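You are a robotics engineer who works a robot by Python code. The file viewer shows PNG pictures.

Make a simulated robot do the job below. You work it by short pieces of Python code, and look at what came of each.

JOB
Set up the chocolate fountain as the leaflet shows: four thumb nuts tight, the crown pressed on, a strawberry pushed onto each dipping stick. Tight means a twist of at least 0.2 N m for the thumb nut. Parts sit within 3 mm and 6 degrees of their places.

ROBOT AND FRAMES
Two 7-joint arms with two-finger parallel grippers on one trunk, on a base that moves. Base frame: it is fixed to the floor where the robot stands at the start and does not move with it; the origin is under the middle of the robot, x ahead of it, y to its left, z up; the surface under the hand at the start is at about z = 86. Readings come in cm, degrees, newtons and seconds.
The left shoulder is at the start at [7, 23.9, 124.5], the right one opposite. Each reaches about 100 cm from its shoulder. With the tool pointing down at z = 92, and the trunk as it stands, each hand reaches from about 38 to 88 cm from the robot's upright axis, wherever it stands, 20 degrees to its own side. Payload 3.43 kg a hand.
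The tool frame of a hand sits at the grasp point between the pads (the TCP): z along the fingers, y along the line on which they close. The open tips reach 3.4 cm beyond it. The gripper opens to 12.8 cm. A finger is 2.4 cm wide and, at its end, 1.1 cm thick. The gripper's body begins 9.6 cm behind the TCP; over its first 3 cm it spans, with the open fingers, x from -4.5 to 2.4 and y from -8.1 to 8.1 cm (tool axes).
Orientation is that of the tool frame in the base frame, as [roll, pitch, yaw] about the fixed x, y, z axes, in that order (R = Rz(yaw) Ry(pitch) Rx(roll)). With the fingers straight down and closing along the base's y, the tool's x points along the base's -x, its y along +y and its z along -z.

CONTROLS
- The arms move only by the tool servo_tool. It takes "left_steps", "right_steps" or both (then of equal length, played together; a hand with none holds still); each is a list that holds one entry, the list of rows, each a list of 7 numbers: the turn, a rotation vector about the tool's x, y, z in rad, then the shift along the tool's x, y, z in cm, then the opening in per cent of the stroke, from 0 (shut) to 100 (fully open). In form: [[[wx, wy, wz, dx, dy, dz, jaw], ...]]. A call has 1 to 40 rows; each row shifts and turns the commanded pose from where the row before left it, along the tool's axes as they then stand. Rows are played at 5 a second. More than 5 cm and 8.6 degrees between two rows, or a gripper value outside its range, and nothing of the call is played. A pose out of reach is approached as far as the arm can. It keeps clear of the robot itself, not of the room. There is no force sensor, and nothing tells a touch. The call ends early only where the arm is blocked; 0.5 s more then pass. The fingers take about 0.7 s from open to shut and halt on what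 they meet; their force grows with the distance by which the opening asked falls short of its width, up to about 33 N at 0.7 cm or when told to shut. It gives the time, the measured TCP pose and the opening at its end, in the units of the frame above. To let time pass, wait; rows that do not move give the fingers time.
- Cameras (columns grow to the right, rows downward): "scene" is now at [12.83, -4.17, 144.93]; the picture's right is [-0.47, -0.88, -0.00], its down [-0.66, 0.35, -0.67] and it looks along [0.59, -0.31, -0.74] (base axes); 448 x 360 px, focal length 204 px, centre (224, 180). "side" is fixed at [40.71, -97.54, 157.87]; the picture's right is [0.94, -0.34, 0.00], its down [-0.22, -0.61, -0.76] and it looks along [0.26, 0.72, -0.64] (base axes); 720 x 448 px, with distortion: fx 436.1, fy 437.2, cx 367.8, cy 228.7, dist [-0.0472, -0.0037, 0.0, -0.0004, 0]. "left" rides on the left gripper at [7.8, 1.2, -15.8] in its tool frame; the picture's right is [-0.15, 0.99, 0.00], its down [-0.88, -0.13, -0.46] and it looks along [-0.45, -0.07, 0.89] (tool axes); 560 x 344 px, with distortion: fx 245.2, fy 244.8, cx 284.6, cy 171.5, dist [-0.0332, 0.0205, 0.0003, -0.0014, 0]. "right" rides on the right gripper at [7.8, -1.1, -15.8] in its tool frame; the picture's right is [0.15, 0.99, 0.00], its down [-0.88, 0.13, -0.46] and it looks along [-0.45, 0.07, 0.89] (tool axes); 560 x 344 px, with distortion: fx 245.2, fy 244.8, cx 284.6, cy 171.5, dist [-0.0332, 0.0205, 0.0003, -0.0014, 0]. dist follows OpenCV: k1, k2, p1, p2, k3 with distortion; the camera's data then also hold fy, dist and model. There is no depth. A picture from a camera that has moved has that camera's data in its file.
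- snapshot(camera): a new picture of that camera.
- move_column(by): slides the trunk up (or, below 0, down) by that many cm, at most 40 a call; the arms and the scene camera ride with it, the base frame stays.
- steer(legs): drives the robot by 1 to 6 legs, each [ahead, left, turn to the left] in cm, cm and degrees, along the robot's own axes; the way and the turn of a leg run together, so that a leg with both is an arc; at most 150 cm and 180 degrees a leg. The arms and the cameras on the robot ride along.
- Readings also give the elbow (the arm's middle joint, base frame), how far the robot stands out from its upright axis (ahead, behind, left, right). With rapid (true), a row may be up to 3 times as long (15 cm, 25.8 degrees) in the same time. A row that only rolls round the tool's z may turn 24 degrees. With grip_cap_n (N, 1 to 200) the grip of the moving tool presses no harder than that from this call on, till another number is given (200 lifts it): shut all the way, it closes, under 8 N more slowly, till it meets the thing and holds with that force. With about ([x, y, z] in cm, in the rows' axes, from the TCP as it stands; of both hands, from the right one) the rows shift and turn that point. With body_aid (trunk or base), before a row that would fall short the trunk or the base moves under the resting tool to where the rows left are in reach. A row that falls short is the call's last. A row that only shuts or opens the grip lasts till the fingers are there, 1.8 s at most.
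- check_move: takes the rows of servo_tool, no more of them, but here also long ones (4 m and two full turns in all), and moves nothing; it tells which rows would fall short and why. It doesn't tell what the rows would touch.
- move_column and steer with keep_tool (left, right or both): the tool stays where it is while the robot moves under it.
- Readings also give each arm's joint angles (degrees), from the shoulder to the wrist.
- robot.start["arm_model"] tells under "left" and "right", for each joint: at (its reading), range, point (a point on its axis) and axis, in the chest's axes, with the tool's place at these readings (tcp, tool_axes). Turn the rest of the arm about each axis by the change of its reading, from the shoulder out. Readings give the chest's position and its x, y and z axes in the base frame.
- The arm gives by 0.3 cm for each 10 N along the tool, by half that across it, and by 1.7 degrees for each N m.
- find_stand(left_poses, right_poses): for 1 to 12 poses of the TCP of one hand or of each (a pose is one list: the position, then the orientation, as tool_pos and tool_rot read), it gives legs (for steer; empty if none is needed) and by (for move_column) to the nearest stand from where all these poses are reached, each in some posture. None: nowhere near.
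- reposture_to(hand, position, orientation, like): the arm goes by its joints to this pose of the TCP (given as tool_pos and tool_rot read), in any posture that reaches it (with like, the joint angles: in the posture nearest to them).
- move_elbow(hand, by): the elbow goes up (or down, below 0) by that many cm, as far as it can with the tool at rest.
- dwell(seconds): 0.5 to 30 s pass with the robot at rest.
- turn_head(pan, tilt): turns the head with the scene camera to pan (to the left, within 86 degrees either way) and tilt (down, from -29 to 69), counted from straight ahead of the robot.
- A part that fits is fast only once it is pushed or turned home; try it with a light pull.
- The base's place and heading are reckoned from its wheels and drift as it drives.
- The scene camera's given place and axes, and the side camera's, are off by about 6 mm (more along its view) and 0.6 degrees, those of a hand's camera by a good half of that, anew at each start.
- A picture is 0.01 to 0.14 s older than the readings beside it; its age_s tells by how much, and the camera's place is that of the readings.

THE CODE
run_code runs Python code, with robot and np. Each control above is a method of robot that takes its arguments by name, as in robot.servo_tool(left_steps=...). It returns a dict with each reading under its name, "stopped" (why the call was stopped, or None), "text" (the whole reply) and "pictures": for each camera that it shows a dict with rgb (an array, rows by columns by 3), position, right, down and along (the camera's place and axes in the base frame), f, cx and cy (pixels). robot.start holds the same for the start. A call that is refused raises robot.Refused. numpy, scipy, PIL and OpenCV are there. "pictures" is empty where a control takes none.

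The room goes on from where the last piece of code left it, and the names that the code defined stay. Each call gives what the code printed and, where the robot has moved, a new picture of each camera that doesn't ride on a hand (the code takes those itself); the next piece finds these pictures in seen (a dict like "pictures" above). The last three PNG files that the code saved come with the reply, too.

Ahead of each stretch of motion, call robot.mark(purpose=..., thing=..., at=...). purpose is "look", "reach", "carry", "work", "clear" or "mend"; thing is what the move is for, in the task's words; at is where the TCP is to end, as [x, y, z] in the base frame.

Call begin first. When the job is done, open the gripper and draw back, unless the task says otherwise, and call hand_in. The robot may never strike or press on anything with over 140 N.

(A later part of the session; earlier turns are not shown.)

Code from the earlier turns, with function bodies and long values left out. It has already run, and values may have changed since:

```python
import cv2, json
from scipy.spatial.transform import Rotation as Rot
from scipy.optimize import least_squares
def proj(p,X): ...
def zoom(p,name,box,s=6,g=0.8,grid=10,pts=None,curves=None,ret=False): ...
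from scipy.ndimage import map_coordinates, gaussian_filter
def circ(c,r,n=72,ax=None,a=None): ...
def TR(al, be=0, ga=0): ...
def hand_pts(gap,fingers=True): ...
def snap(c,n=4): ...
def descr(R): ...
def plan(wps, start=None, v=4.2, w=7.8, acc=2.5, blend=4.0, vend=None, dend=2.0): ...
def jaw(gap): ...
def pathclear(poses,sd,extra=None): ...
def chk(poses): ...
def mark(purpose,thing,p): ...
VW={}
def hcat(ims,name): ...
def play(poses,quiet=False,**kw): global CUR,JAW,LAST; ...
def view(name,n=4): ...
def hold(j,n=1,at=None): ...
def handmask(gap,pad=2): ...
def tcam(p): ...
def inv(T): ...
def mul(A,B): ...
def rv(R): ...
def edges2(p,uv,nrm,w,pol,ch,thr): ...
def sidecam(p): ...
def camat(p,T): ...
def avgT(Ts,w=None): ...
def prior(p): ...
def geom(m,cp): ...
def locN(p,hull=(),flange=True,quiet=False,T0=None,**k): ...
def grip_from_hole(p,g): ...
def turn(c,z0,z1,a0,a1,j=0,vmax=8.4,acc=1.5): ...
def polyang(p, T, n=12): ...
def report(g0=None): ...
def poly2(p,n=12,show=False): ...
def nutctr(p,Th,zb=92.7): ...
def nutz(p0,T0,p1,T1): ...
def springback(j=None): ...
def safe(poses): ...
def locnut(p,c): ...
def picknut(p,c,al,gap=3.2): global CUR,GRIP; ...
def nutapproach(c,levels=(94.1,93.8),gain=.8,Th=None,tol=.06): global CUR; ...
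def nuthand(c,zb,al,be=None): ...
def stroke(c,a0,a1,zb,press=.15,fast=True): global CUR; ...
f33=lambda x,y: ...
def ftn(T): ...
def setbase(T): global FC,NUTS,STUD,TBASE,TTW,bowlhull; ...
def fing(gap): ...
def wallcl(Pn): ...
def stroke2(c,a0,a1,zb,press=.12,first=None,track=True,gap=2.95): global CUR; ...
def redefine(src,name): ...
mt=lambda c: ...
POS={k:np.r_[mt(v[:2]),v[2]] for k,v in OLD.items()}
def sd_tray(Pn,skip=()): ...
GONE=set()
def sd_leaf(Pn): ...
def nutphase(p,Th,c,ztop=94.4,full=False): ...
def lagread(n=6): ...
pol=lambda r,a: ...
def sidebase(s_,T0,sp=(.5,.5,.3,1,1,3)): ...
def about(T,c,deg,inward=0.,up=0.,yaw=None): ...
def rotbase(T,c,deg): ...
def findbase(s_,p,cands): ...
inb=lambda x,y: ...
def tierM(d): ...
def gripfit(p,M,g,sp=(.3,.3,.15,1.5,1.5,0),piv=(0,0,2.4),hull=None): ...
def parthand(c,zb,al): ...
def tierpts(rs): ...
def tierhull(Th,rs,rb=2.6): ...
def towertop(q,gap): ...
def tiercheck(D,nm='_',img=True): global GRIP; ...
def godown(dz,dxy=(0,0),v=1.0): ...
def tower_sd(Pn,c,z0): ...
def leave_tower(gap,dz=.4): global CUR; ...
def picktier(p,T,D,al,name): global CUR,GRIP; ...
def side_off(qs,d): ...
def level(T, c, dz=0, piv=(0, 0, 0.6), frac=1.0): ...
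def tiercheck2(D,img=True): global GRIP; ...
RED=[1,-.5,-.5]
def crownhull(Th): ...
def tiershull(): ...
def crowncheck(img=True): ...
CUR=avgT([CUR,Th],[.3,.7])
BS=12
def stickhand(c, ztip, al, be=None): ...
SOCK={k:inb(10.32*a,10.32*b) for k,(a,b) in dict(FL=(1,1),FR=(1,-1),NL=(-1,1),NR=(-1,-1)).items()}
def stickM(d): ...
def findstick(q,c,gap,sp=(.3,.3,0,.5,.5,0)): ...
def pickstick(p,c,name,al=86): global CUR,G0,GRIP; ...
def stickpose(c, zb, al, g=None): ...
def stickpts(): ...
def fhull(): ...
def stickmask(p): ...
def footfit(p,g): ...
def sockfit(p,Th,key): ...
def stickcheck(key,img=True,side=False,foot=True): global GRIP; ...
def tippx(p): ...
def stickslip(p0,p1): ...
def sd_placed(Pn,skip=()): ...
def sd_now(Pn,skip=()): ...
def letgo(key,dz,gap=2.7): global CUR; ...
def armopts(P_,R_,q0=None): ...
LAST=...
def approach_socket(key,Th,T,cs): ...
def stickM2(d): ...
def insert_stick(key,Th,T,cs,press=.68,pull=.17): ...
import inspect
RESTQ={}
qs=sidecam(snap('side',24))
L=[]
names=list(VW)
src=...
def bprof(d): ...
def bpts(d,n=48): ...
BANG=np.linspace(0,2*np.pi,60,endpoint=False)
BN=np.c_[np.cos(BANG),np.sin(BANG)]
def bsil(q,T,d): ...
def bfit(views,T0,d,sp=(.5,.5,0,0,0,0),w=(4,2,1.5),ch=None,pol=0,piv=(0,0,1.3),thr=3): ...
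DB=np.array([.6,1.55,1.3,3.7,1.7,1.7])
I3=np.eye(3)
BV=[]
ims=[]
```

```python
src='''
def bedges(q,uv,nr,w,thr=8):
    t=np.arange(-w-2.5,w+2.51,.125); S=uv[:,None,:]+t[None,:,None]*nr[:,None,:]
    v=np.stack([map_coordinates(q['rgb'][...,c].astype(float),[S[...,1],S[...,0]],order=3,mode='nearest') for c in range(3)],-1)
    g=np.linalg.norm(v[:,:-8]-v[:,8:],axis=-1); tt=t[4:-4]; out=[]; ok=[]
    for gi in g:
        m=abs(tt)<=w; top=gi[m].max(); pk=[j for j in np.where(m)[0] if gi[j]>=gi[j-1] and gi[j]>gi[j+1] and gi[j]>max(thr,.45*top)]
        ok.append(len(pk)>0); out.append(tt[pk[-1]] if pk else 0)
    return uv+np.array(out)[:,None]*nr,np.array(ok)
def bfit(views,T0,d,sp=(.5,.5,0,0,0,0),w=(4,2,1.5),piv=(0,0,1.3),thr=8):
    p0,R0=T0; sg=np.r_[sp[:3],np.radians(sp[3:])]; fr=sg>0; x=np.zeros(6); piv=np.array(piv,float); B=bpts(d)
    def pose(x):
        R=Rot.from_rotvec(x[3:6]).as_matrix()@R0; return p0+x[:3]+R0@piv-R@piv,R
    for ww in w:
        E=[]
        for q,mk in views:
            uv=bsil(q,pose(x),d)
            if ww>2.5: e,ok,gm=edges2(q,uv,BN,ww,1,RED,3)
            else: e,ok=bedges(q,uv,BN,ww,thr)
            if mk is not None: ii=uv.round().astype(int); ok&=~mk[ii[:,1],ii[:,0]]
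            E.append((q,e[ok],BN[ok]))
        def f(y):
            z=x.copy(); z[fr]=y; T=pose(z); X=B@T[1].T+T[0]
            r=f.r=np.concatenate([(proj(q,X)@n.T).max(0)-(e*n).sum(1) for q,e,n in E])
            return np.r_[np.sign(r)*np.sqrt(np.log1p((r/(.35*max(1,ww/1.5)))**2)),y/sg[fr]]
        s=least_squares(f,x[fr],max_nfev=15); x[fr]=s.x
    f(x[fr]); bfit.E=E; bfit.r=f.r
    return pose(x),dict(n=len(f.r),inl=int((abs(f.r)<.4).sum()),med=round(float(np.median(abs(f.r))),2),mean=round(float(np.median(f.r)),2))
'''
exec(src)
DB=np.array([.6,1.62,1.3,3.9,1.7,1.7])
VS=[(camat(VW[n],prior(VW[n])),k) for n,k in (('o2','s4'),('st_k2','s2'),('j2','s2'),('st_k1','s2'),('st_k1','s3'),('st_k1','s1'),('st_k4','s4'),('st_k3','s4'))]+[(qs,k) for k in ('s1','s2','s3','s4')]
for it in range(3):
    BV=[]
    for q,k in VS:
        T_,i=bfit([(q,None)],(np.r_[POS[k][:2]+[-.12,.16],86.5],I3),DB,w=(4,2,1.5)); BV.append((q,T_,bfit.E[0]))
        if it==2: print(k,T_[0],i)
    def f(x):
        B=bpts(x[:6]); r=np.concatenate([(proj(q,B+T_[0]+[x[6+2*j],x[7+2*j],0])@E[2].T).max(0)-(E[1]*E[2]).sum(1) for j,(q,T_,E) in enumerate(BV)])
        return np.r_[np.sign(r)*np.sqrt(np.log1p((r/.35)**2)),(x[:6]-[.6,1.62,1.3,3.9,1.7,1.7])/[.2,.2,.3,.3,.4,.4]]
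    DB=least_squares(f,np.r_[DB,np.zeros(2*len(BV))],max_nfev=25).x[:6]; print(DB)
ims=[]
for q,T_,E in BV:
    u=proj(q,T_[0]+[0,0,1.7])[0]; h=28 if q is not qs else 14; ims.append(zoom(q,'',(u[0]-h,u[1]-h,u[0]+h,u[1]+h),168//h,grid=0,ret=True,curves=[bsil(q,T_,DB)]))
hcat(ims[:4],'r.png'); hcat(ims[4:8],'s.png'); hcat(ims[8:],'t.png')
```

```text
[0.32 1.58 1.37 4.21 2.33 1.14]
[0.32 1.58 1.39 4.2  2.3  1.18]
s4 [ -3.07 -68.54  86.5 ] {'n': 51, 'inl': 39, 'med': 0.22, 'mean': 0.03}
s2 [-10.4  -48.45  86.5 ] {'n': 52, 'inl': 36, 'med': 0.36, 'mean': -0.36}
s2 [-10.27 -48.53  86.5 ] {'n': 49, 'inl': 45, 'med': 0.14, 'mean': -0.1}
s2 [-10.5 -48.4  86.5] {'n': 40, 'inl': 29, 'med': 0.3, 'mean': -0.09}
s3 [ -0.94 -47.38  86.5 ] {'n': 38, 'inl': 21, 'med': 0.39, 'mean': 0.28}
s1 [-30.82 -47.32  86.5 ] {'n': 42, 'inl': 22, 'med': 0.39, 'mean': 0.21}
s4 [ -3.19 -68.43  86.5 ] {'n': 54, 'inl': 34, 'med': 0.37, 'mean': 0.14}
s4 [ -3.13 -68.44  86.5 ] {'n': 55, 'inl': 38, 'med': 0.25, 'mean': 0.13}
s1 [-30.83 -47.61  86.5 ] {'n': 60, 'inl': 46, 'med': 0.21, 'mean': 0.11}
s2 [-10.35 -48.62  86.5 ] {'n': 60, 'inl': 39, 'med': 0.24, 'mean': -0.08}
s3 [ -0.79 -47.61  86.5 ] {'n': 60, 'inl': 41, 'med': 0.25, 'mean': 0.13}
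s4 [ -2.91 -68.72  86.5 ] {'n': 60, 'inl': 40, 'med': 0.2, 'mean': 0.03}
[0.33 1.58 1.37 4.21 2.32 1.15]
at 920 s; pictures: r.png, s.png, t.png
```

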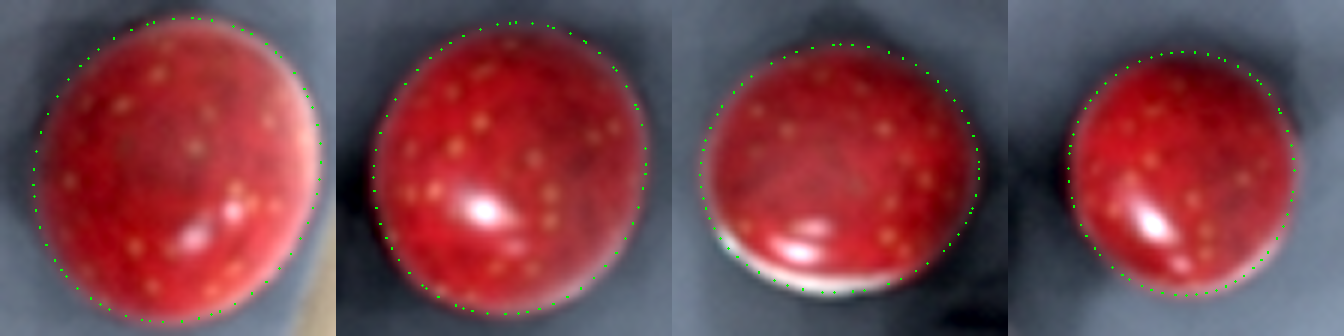

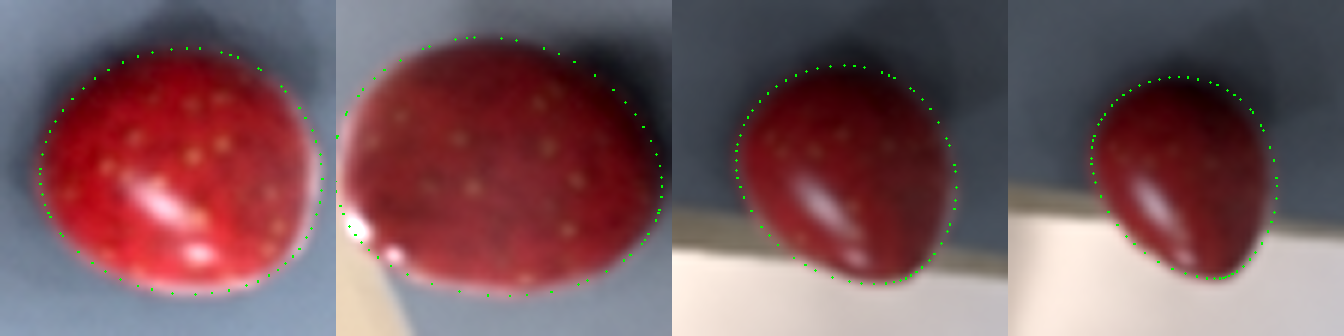

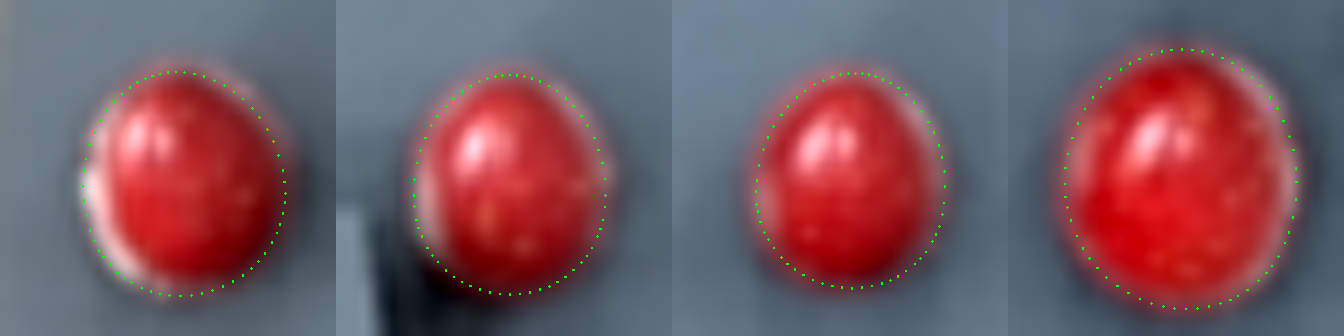

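```python
BP=dict(s1=np.array([-30.85,-47.45]),s2=np.array([-10.38,-48.5]),s3=np.array([-.85,-47.48]),s4=np.array([-3.05,-68.56]))
for k in BP: POS[k][:2]=BP[k]
def berryhand(c,dz,al):
    R=TR(al,BS); return np.array([c[0],c[1],87.9+dz])-2.45*R[:,2],R
redefine(inspect.getsource(sd_tray).replace("sd_cyl(Pn,v[:2],1.6,86,90.3)","sd_cyl(Pn,v[:2],1.6,86,90.7)"),'sd_tray')
redefine(inspect.getsource(sd_placed).replace("1.65,93.3,98.6","1.65,93.3,99.8"),'sd_placed')
G=berryhand(BP['s3'],4.6,110); xh=CUR[1][:,0]*[1,1,0]
wps=[(CUR[0]+[0,0,4.5]-.8*xh,CUR[1],jaw(2.9),2),(CUR[0]+[0,0,9]-8*xh,CUR[1],jaw(3.6),5),(G[0]+[-1,5,5],TR(108,BS),jaw(5),4),(*G,jaw(5))]
ps=plan(wps); print(len(ps),pathclear(ps,sd_now)); chk(ps)
```

```text
14 [ 0.6  0.8  2.   5.1  8.  10.  11.9 14.6 12.1  9.2  6.3  3.5  1.7  1.2]
14 rows: every row is in reach
at 920 s; pictures: scene, side
```

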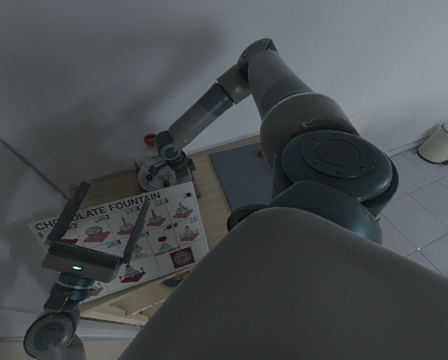

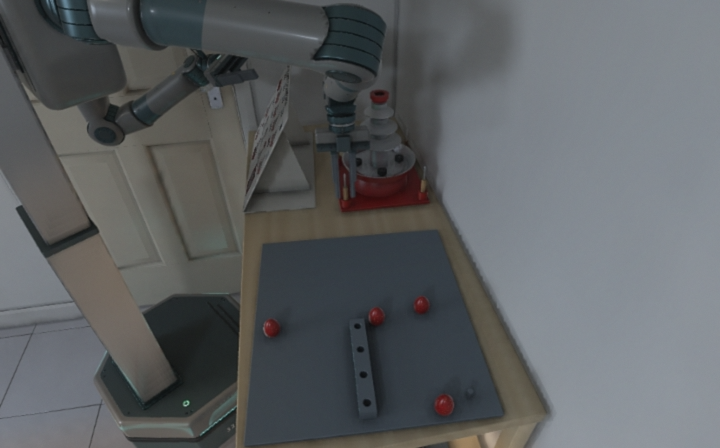

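```python
mark('reach','strawberry',berryhand(BP['s3'],0,110)[0]); play(ps)
def findberry(c,name='_',img=True):
    p=view(name,8); q=camat(p,prior(p)); T,i=bfit([(q,handmask(p['gap'],0))],(np.r_[c,86.5],I3),DB); T2,i2=bfit([(q,handmask(p['gap'],0))],T,DB,sp=(.5,.5,.5,0,0,0),w=(1.5,1.5))
    print('berry',T[0],i,'free z',T2[0],i2); u=proj(q,T[0]+[0,0,1.7])[0]
    if img: zoom(q,'r.png',(u[0]-45,u[1]-35,u[0]+45,u[1]+40),9,curves=[bsil(q,T,DB)],g=.7)
    return T
T=findberry(BP['s3'],'q1')
```

```text
t=923.3 stop=None read tips [ -0.74 -47.91  91.47] ori [109.8  11.8   0.3] gap 4.99 q [84.3, 93.7, -121.8, 89.3, -103.2, 55.7, -71.2] elbow [-28. -53. 139.] chest z 140.32
   read-cmd [ 0.07 -0.24 -0.1 ] rot [ 0.09  0.34 -0.26] | cam-cmd [-0.09 -0.28 -0.01] rot [ 0.02  0.35 -0.21]
berry [ -0.9  -47.46  86.5 ] {'n': 39, 'inl': 29, 'med': 0.15, 'mean': 0.1} free z [ -0.83 -47.65  86.18] {'n': 40, 'inl': 34, 'med': 0.14, 'mean': 0.01}
r.png px = 241.556 + x/9, 91.5556 + y/9
at 923 s; pictures: scene, side, r.png
```

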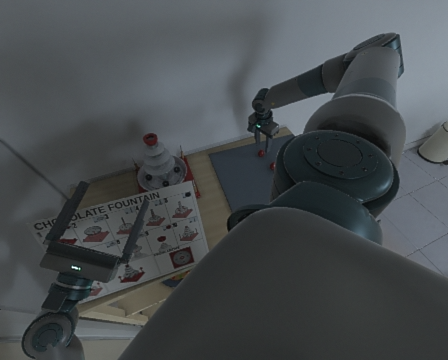

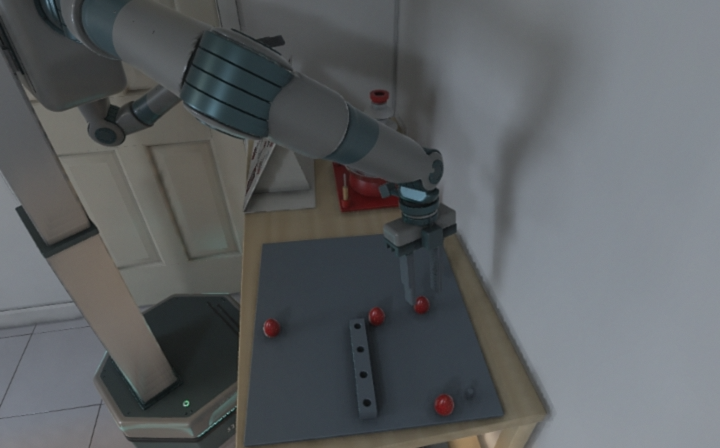

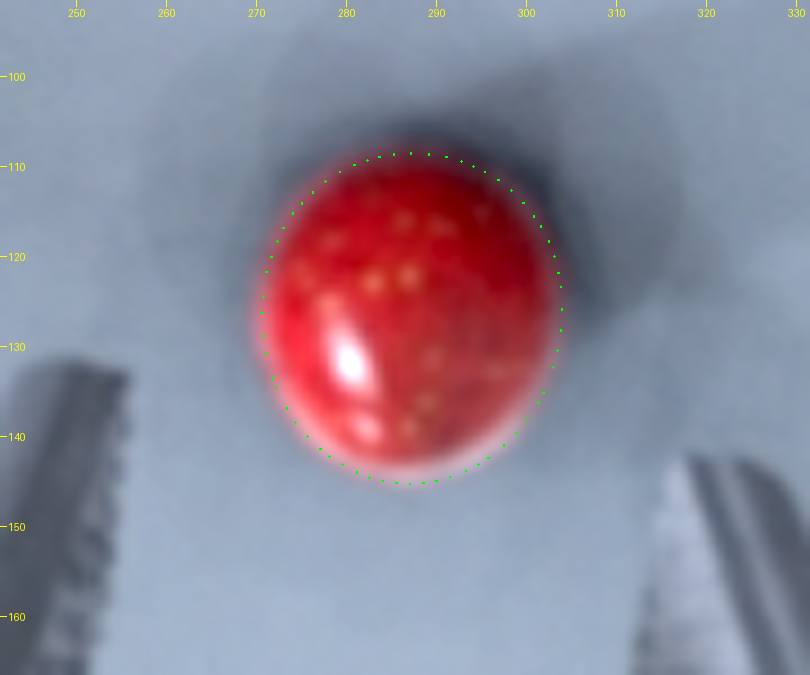

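```python
def downberry(p,c,name,al):
    global CUR
    T0=prior(p); CUR=(CUR[0]*.15+T0[0]*.85,avgT([CUR,T0])[1])
    G=berryhand(c,0,al); ps=plan([(G[0]+[0,0,3],G[1],jaw(5.0),1),(*G,jaw(4.7))],v=1.8,acc=2); print(pathclear(ps,lambda X:sd_now(X,(name,))))
    play(safe(ps)); T=findberry(c,'pre_'+name); g0=mul(inv(prior(VW['pre_'+name])),T); print('widest ring in tool',g0[0]+g0[1]@[0,0,1.37],'foot',g0[0]); return g0
g0=downberry(VW['q1'],T[0][:2],'s3',110)
qs=sidecam(snap('side',12)); u=proj(qs,np.r_[T[0][:2],88.2])[0]; zoom(qs,'s.png',(u[0]-25,u[1]-35,u[0]+25,u[1]+20),14,grid=0)
```

```text
[4.2 4.2 3.8 3.6 3.6]
t=924.9 stop=None read tips [ -0.81 -47.52  86.98] ori [109.7  12.    0.1] gap 4.74 q [79.1, 88.8, -125.3, 85.6, -102.1, 47.2, -68.1] elbow [-25. -51. 138.] chest z 140.33
   read-cmd [0.03 0.13 0.01] rot [-0.03  0.09 -0.32] | cam-cmd [-0.09  0.    0.12] rot [-0.02 -0.08 -0.23]
berry [ -0.98 -47.38  86.5 ] {'n': 32, 'inl': 15, 'med': 0.44, 'mean': 0.07} free z [ -0.97 -47.39  86.47] {'n': 33, 'inl': 17, 'med': 0.36, 'mean': -0.01}
r.png px = 237.556 + x/9, 120.556 + y/9
widest ring in tool [ 0.05 -0.04  2.54] foot [ 0.34 -0.04  3.88]
s.png px = 394.536 + x/14, 268.536 + y/14
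at 925 s; pictures: scene, side, r.png, s.png
```

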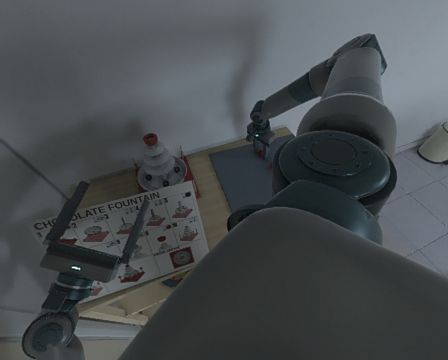

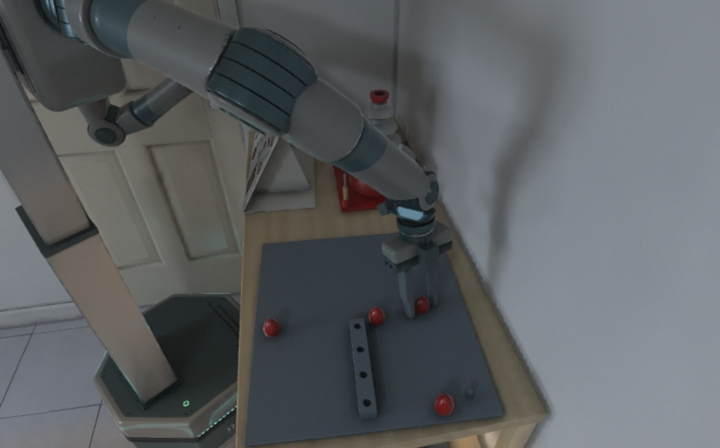

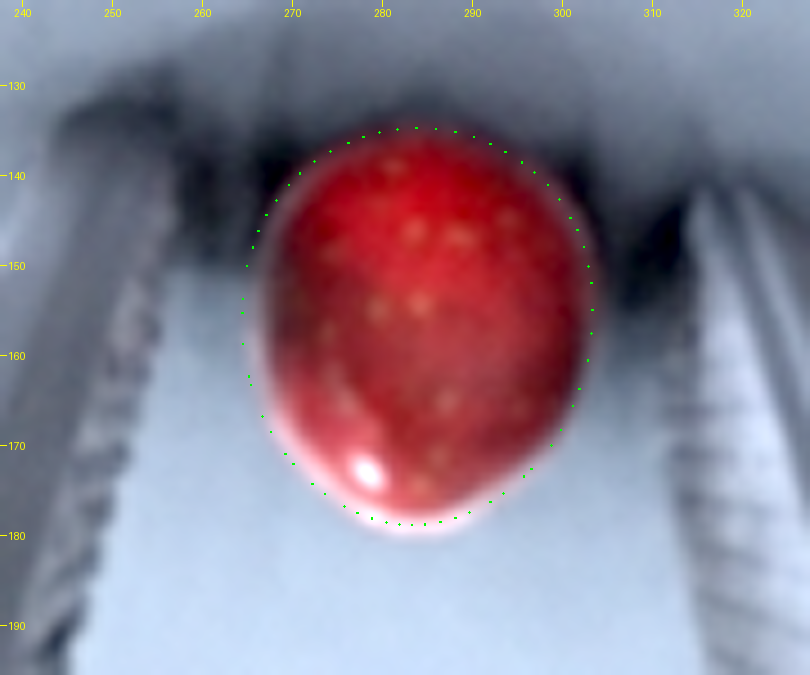

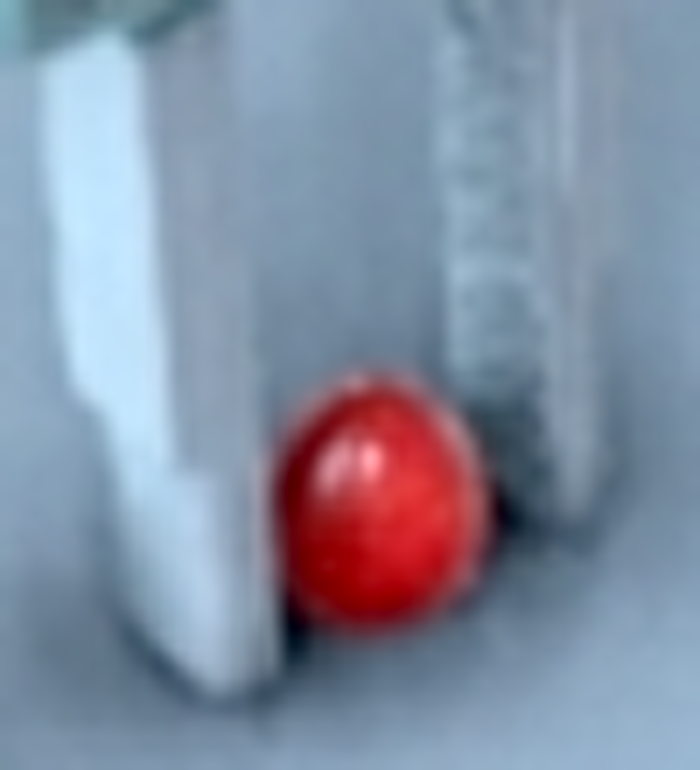

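```python
play(hold(0,1),grip_cap_n=14); GONE.add('s3')
def berryfit(p,g,sp=(.3,.3,0,0,0,0),img=None):
    q=tcam(p); T,i=bfit([(q,None)],g,DB,sp=sp,w=(2,1.5,1.5)); print('berry in tool',T[0],rv(T[1]@g[1].T),i)
    if img: zoom(q,img,(245,118,325,195),9,curves=[bsil(q,T,DB)],g=.7,pts=bfit.E[0][1])
    return T
p=view('gr_s3',8); GRIP=berryfit(p,g0,img='r.png'); G0=g0
```

```text
t=926.2 stop=None read tips [ -0.81 -47.52  86.98] ori [109.7  12.    0. ] gap 3.11 q [79.0, 88.8, -125.3, 85.6, -102.1, 47.1, -68.0] elbow [-25. -51. 138.] chest z 140.19
   read-cmd [0.02 0.13 0.01] rot [-0.  -0.  -0.3] | cam-cmd [-0.1   0.    0.12] rot [-0.03 -0.14 -0.27]
berry in tool [ 0.3  -0.09  3.88] [0. 0. 0.] {'n': 30, 'inl': 16, 'med': 0.37, 'mean': 0.21}
r.png px = 244.556 + x/9, 117.556 + y/9
at 926 s; pictures: scene, side, r.png
```

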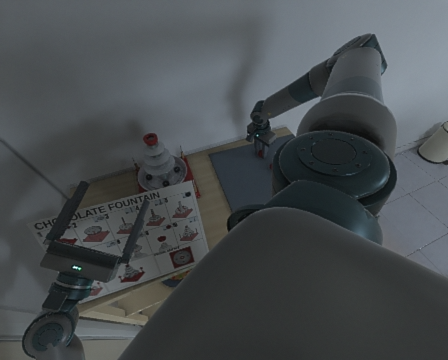

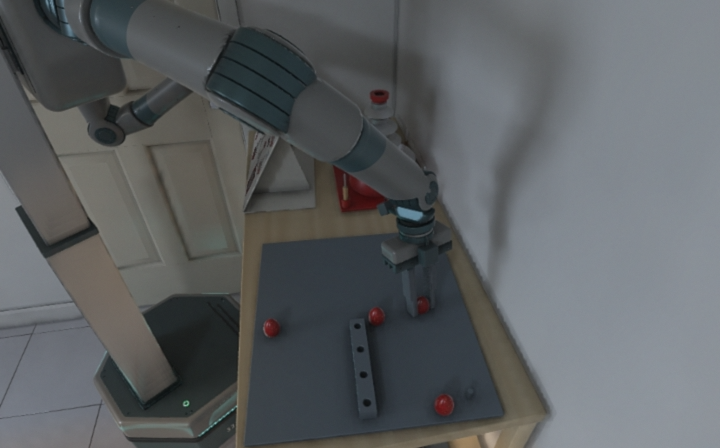

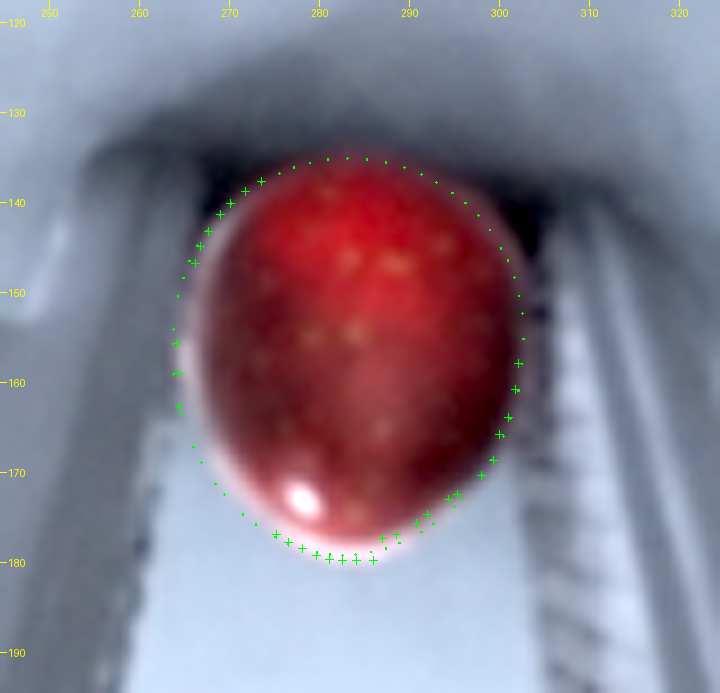

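```python
GRIP=(np.array([.32,-.02,3.88]),g0[1])
def berrypts(): return np.concatenate([circ([0,0,z],r,10) for z,r in ((0,.5),(.5,1.3),(1.4,1.6),(3,1.1),(4.1,.2))])@GRIP[1].T+GRIP[0]
G=stickpose(SOCK['FR'],98.7,180); print(G[0],descr(G[1]))
wps=[(CUR[0]+[0,0,4],CUR[1],0,2),(np.array([3.5,-33,G[0][2]+1.5]),TR(150,BS),0,6),(G[0]+[-.5,-7,2],G[1],0,4),(*G,0)]
ps=plan(wps,v=3.8); print(len(ps),pathclear(ps,sd_now,berrypts())); chk(ps)
```

```text
[  9.37 -11.27 102.56] [-180.     12.02    0.02]
15 [6.  6.4 8.  8.7 8.4 8.1 7.8 7.5 6.6 5.5 4.6 3.8 3.5 2.  1.8]
15 rows: every row is in reach
at 926 s; pictures: scene, side
```

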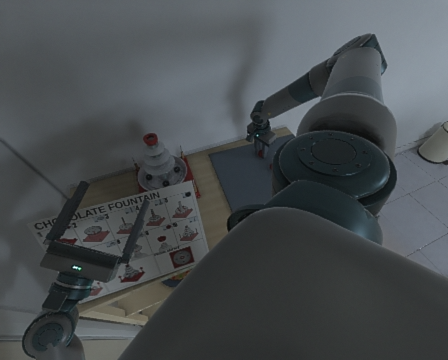

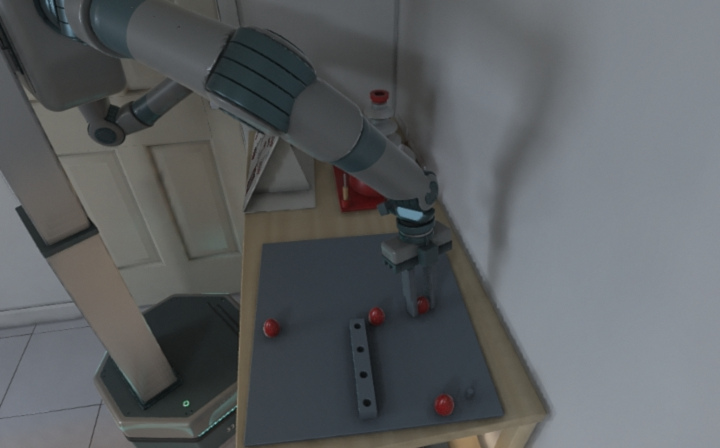

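```python
mark('carry','strawberry',G[0]); play(ps)
def bhull(): return [(CUR[0]+berrypts()@CUR[1].T)]
p=view('hov_FR',10); Th=locN(p,hull=[Th_ for Th_ in bhull()]); q=camat(p,Th); c=SOCK['FR']; T=mul(Th,GRIP); print(T[0],rv(T[1]))
cv=[proj(q,circ([*c,89.23],r,30)) for r in (.64,1.25)]+[proj(q,circ([*c,92.75],.58,24)),proj(q,circ([*c,96.8],.18,10)),bsil(q,T,DB)]
zoom(q,'r.png',(250,80,320,190),8,curves=cv,g=.7)
qs=sidecam(snap('side',24)); u=proj(qs,np.r_[c,96])[0]; x0,y0=int(u[0])-15,int(u[1])-24
zoom(qs,'s.png',(x0,y0,x0+30,y0+48),18,grid=0,curves=[proj(qs,circ([*c,89.23],1.25,20)),proj(qs,circ([*c,92.75],.58,12)),proj(qs,circ([*c,96.8],.18,6)),bsil(qs,T,DB)])
```

```text
t=929.7 stop=None read tips [ 10.14 -10.91  99.35] ori [179.7  12.1  -0.1] gap 3.11 q [86.4, 65.5, -108.1, 91.3, -104.2, 63.2, -113.2] elbow [-13. -37. 139.] chest z 140.73
   read-cmd [0.06 0.36 0.11] rot [ 0.11 -0.08 -0.28] | cam-cmd [0.22 0.28 0.11] rot [ 0.09 -0.11 -0.22]
hand-prior [-0.16 -0.19  0.09] [-0.02  0.06  0.08] hand-cmd [-0.02  0.13  0.2 ] [ 0.08 -0.04 -0.17] 68 0.22
[  9.85 -11.16  98.9 ] [ 0.04 -0.08 70.11]
r.png px = 249.562 + x/8, 79.5625 + y/8
s.png px = 408.528 + x/18, 144.528 + y/18
at 930 s; pictures: scene, side, r.png, s.png
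```

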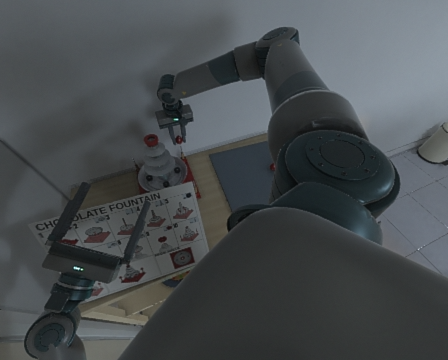

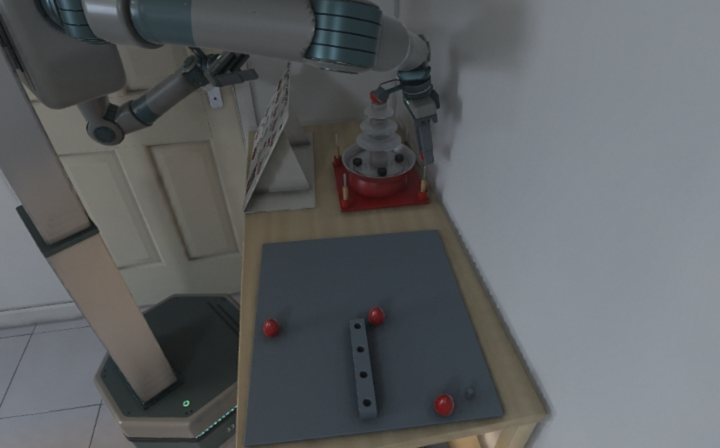

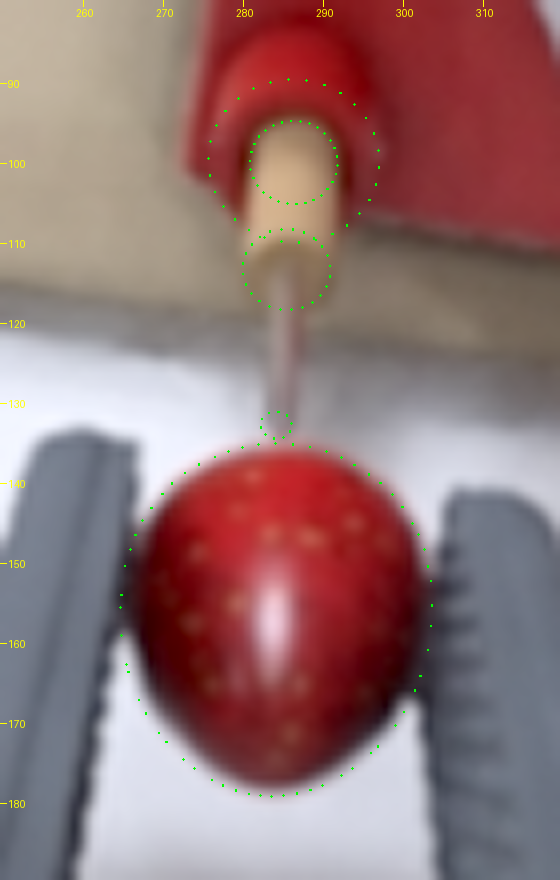

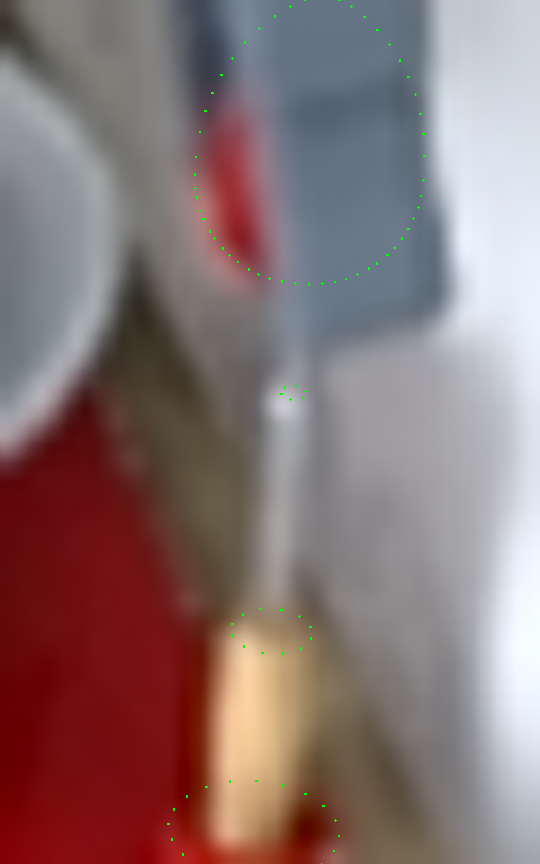

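```python
src='''
def spikeline(q,c,zs=np.linspace(94.2,96.4,12)):
    # sideways offset (cm, along the picture's right) of the spike from the vertical through c, by mirror symmetry
    out=[]; lat=q['right']*[1,1,0]; lat/=np.linalg.norm(lat); s=np.arange(-.7,.701,.01)
    for z in zs:
        uv=proj(q,np.r_[c,z]+s[:,None]*lat); v=np.stack([map_coordinates(q['rgb'][...,k],[uv[:,1],uv[:,0]],order=3) for k in range(3)],-1)
        g=np.linalg.norm(v[6:]-v[:-6],axis=1); ss=s[3:-3]; sc=np.sqrt(g[:-36]*g[36:]); out.append(ss[18:-18][sc.argmax()])
    return np.array(out),lat
def berrycheck(key,c=None,side=False,img=True,fit=False,name='_'):
    p=view(name,10); Th=locN(p,hull=bhull()); q=camat(p,Th); c=SOCK[key] if c is None else c; T=mul(Th,GRIP); print('berry foot',T[0],'off',T[0][:2]-c,'tilt',np.degrees(T[1][:2,2]))
    if img: zoom(q,'r.png',(250,80,320,190),8,curves=[proj(q,circ([*SOCK[key],89.23],r,30)) for r in (.64,1.25)]+[proj(q,circ([*(c+SOCK[key])/2,92.75],.58,24)),proj(q,circ([*c,96.8],.18,10)),bsil(q,T,DB)],g=.7)
    if side:
        qs=sidecam(snap('side',24)); u=proj(qs,np.r_[c,96])[0]; x0,y0=int(u[0])-15,int(u[1])-24
        zoom(qs,'s.png',(x0,y0,x0+30,y0+48),18,grid=0,curves=[proj(qs,circ([*c,89.23],1.25,20)),proj(qs,circ([*c,92.75],.58,12)),proj(qs,circ([*c,96.8],.18,6)),bsil(qs,T,DB)])
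    return Th,T,q
'''
exec(src)
o,lat=spikeline(q,SOCK['FR']); print(o,lat)
p0=VW['rest_FR']; o0,lat0=spikeline(RESTQ['FR'],SOCK['FR']); print(o0)
print(berryfit(p,GRIP,img='t.png')[0])
```

```text
[-0.06 -0.03 -0.02 -0.03 -0.01 -0.12 -0.1  -0.09 -0.39  0.04  0.04  0.04] [-0.14  0.99 -0.  ]
[0.03 0.03 0.02 0.03 0.03 0.02 0.02 0.02 0.02 0.02 0.01 0.  ]
berry in tool [ 0.36 -0.08  3.88] [0. 0. 0.] {'n': 55, 'inl': 24, 'med': 0.44, 'mean': 0.17}
t.png px = 244.556 + x/9, 117.556 + y/9
[ 0.36 -0.08  3.88]
at 930 s; pictures: t.png
```

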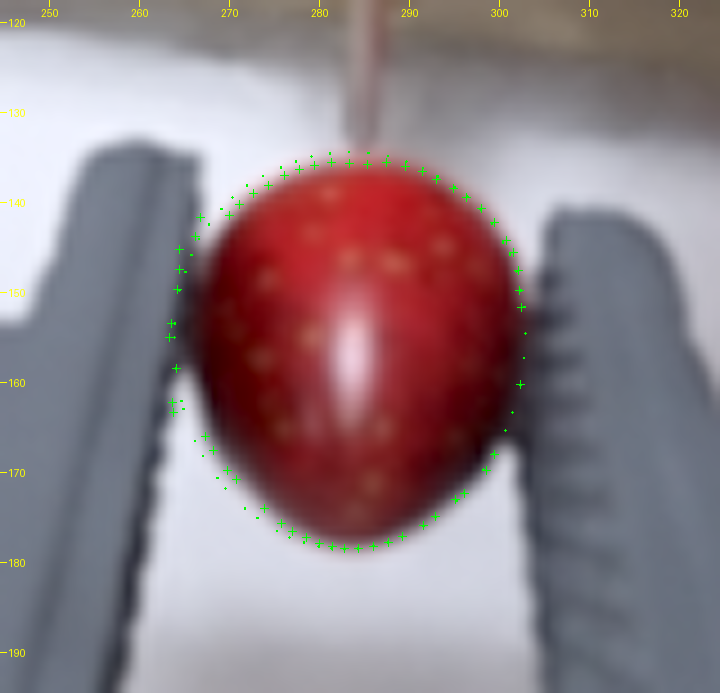

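```python
src='''
def berryfit(p,g,img=None,d=None):
    d=DB if d is None else d; q=tcam(p); B=bpts(d)@g[1].T; x=np.zeros(3); keep=abs(BN@[np.cos(.1),np.sin(.1)])<.88
    for ww in (2,1.5):
        uv=bsil(q,(g[0]+[x[0],x[1],0],g[1]),d)+x[2]*BN; e,ok=bedges(q,uv,BN,ww); ok&=keep; e=e[ok]; n=BN[ok]
        def f(y):
            r=f.r=(proj(q,B+g[0]+[y[0],y[1],0])@n.T).max(0)+y[2]-(e*n).sum(1); return np.r_[np.sign(r)*np.sqrt(np.log1p((r/.4)**2)),y/[.3,.1,.7]]
        x=least_squares(f,x).x
    T=(g[0]+[x[0],x[1],0],g[1]); f(x); print('berry in tool',T[0],'grow px',round(x[2],2),len(e),np.median(abs(f.r)).round(2))
    if img: zoom(q,img,(245,118,325,195),9,curves=[bsil(q,T,d)+x[2]*BN],g=.7,pts=e)
    return T
'''
exec(src)
g1=berryfit(VW['hov_FR'],GRIP,img='t.png'); berryfit(VW['gr_s3'],GRIP); berryfit(VW['pre_s3'],GRIP)
```

```text
berry in tool [ 0.35 -0.    3.88] grow px -0.56 42 0.16
t.png px = 244.556 + x/9, 117.556 + y/9
berry in tool [0.32 0.   3.88] grow px 0.61 17 0.12
berry in tool [0.33 0.02 3.88] grow px 0.52 21 0.17
at 930 s; pictures: t.png
```

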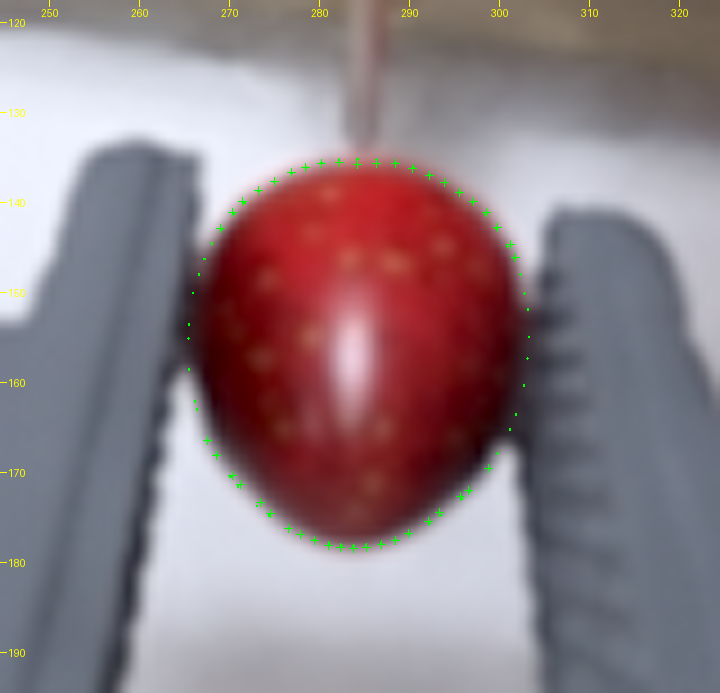

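```python
GRIP=(np.array([.335,0,3.88]),GRIP[1]); cs=SOCK['FR']+[0,.03]; T=mul(Th,GRIP)
godown(97.25-T[0][2],cs-T[0][:2],v=.6); Th,T,q=berrycheck('FR',cs,side=True,name='b1_FR')
```

```text
hand-prior [-0.09 -0.11  0.12] [0.03 0.08 0.02] hand-cmd [-0.05  0.07  0.3 ] [ 0.1   0.02 -0.26] 64 0.24
berry foot [  9.83 -11.32  97.35] off [-0.04 -0.06] tilt [ 0.02 -0.1 ]
r.png px = 249.562 + x/8, 79.5625 + y/8
s.png px = 408.528 + x/18, 143.528 + y/18
at 931 s; pictures: scene, side, r.png, s.png
```

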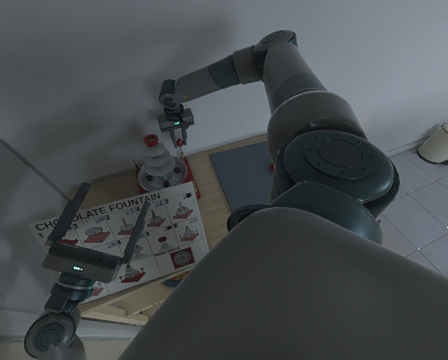

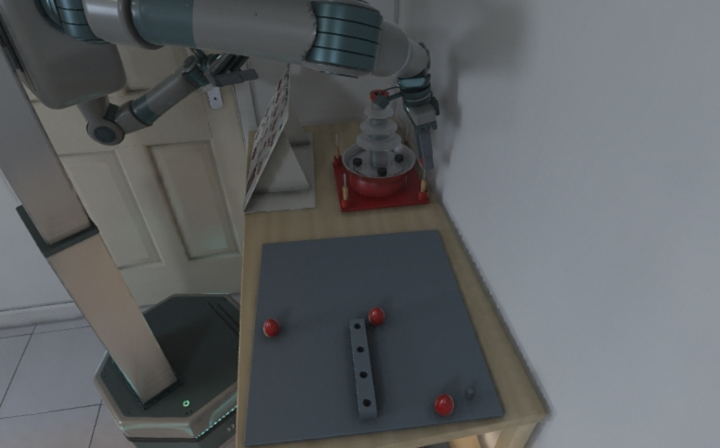

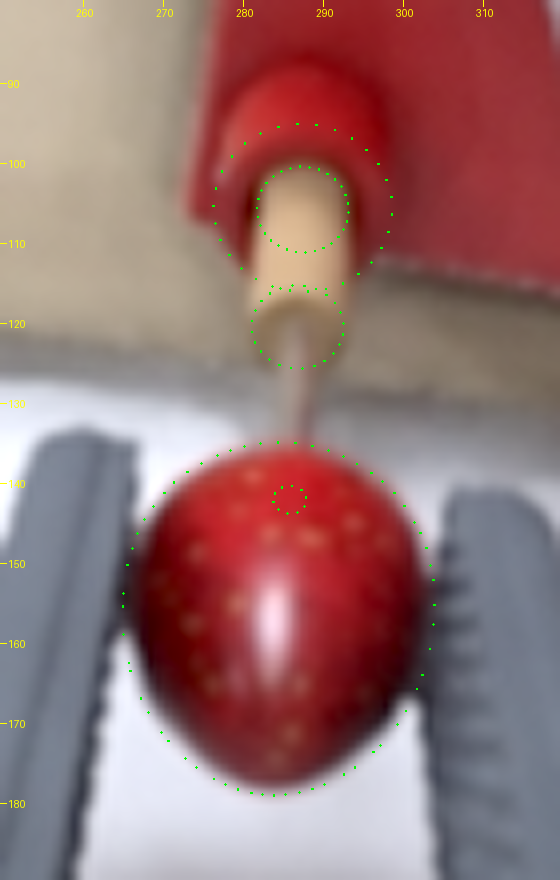

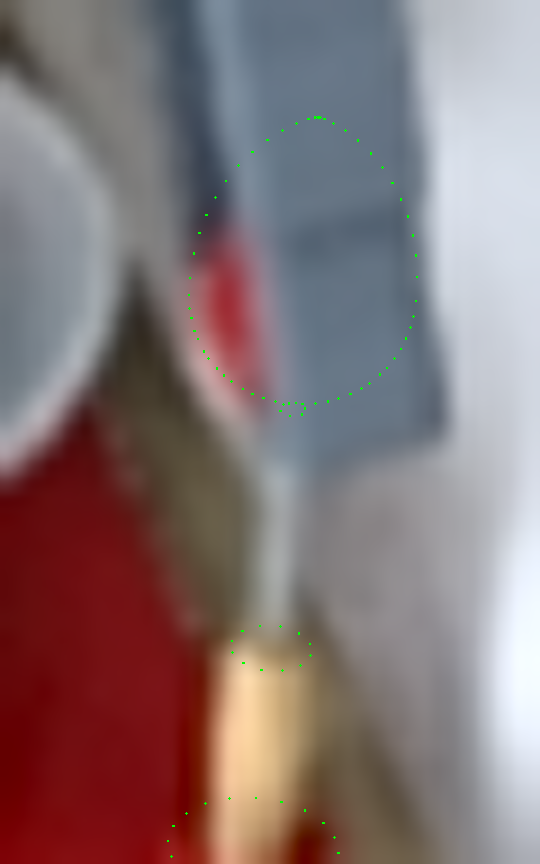

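```python
def bslip(p0,p1):
    # shift of the berry's seeds and outline in the hand camera (px: right, down)
    out=[]
    for (x0,y0,x1,y1) in ((274,133,296,152),(272,166,296,183)):
        f=lambda p:(lambda a:(gaussian_filter(a,.7)-gaussian_filter(a,2.5)).astype(np.float32))(np.log(p['rgb'][...,1]+10))
        a,b=f(p0),f(p1); r=cv2.matchTemplate(b[y0-7:y1+7,x0-4:x1+4],a[y0:y1,x0:x1],cv2.TM_CCOEFF_NORMED); j,i=np.unravel_index(r.argmax(),r.shape)
        sub=lambda v,k:0 if k in (0,len(v)-1) else .5*(v[k-1]-v[k+1])/(v[k-1]-2*v[k]+v[k+1])
        out.append((round(float(i-4+sub(r[j],i)),2),round(float(j-7+sub(r[:,i],j)),2),round(float(r.max()),2)))
    return out
mark('work','strawberry',CUR[0]-[0,0,2.5])
e=np.r_[cs+[.02,0]-T[0][:2],0]; D=T[0][2]-96.4
play([(CUR[0]+e*t+[0,0,-z*D],CUR[1],0) for t,z in ((.9,.15),(1,.4),(1,.65),(1,.85),(1,1))],quiet=True)
Th,T,q=berrycheck('FR',cs,side=True,name='b2_FR'); print(bslip(VW['b1_FR'],VW['b2_FR']),LAST['right_finger_gap'])
```

```text
hand-prior [-0.2  -0.09  0.13] [0.02 0.1  0.07] hand-cmd [-0.13  0.05  0.32] [ 0.13  0.03 -0.23] 63 0.21
berry foot [  9.81 -11.28  96.42] off [-0.06 -0.02] tilt [ 0.03 -0.13]
r.png px = 249.562 + x/8, 79.5625 + y/8
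s.png px = 408.528 + x/18, 143.528 + y/18
[(-0.11, 0.1, 0.97), (0.0, 0.0, 1.0)] 3.11
at 932 s; pictures: scene, side, r.png, s.png
```

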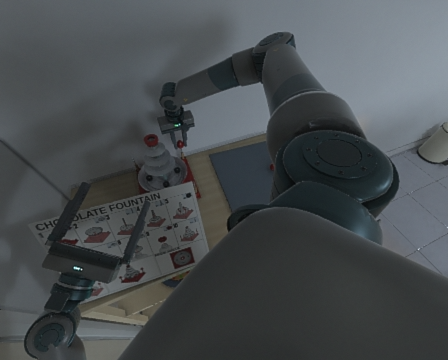

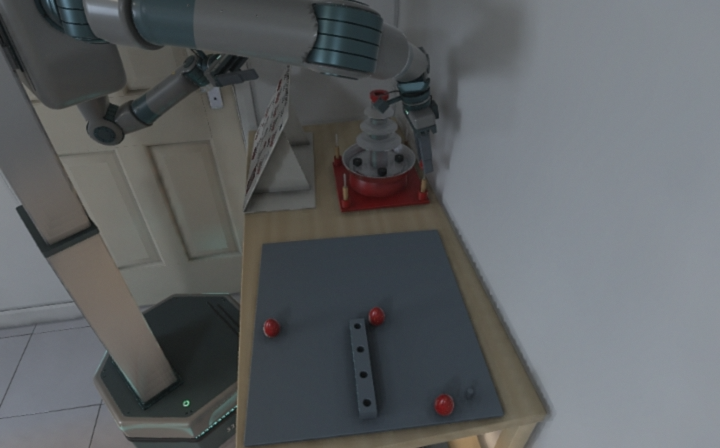

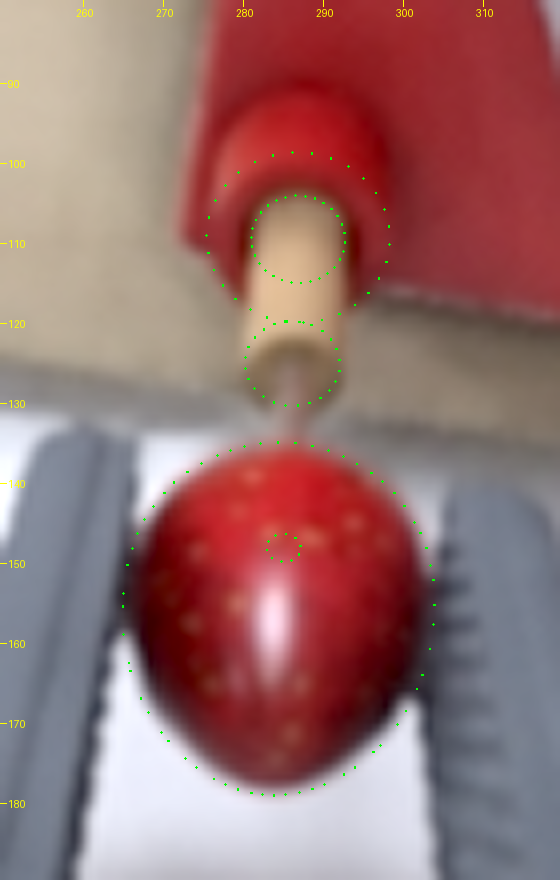

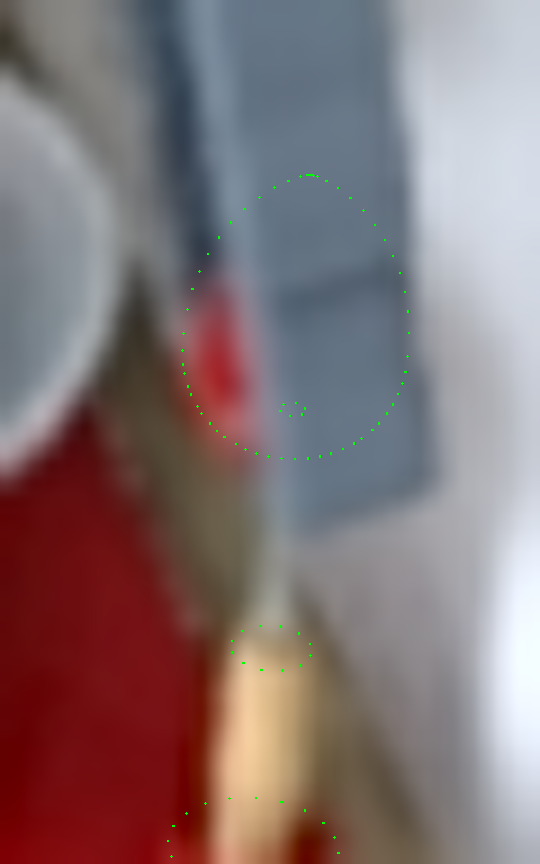

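```python
base=.31
for it in range(8):
    dxy=[.04,.01] if it==0 else [0,0]
    play([(CUR[0]+np.r_[dxy,-.4]*t,CUR[1],0) for t in (.5,1)],quiet=True)
    Th,T,q=berrycheck('FR',cs,name='b3_FR',img=False); sl=bslip(VW['b1_FR'],VW['b3_FR']); df=(Th[0]-CUR[0])[2]-base; print('   N',round(df*33,1),sl,LAST['right_finger_gap'])
    if df>.13 or max(abs(sl[0][1]),abs(sl[1][1]))>.6 or T[0][2]<93.4: break
Th,T,q=berrycheck('FR',cs,name='b3_FR',side=True)
```

```text
hand-prior [-0.14 -0.11  0.14] [0.03 0.09 0.09] hand-cmd [-0.13  0.08  0.26] [ 0.14  0.02 -0.2 ] 63 0.21
berry foot [  9.84 -11.24  95.97] off [-0.03  0.02] tilt [ 0.02 -0.14]
   N -1.5 [(-0.03, 0.16, 0.94), (0.01, 0.01, 1.0)] 3.11
hand-prior [-0.2  -0.15  0.15] [0.02 0.09 0.09] hand-cmd [-0.04  0.02  0.26] [ 0.17 -0.02 -0.19] 62 0.24
berry foot [  9.94 -11.29  95.57] off [ 0.07 -0.03] tilt [-0.02 -0.17]
   N -1.6 [(0.03, 0.2, 0.89), (-0.01, 0.18, 0.99)] 3.11
hand-prior [-0.05 -0.1   0.03] [-0.    0.08  0.04] hand-cmd [-0.11  0.02  0.61] [ 0.16 -0.27 -0.23] 62 0.25
berry foot [  9.88 -11.29  95.52] off [ 0.01 -0.03] tilt [-0.27 -0.16]
   N 10.0 [(0.05, 0.26, 0.85), (-0.07, 0.38, 0.97)] 3.11
hand-prior [-0.06 -0.1   0.06] [0.01 0.08 0.05] hand-cmd [-0.12  0.02  0.64] [ 0.17 -0.27 -0.23] 61 0.26
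berry foot [  9.87 -11.29  95.55] off [ 0.01 -0.03] tilt [-0.27 -0.17]
r.png px = 249.562 + x/8, 79.5625 + y/8
s.png px = 408.528 + x/18, 143.528 + y/18
at 935 s; pictures: scene, side, r.png, s.png
```

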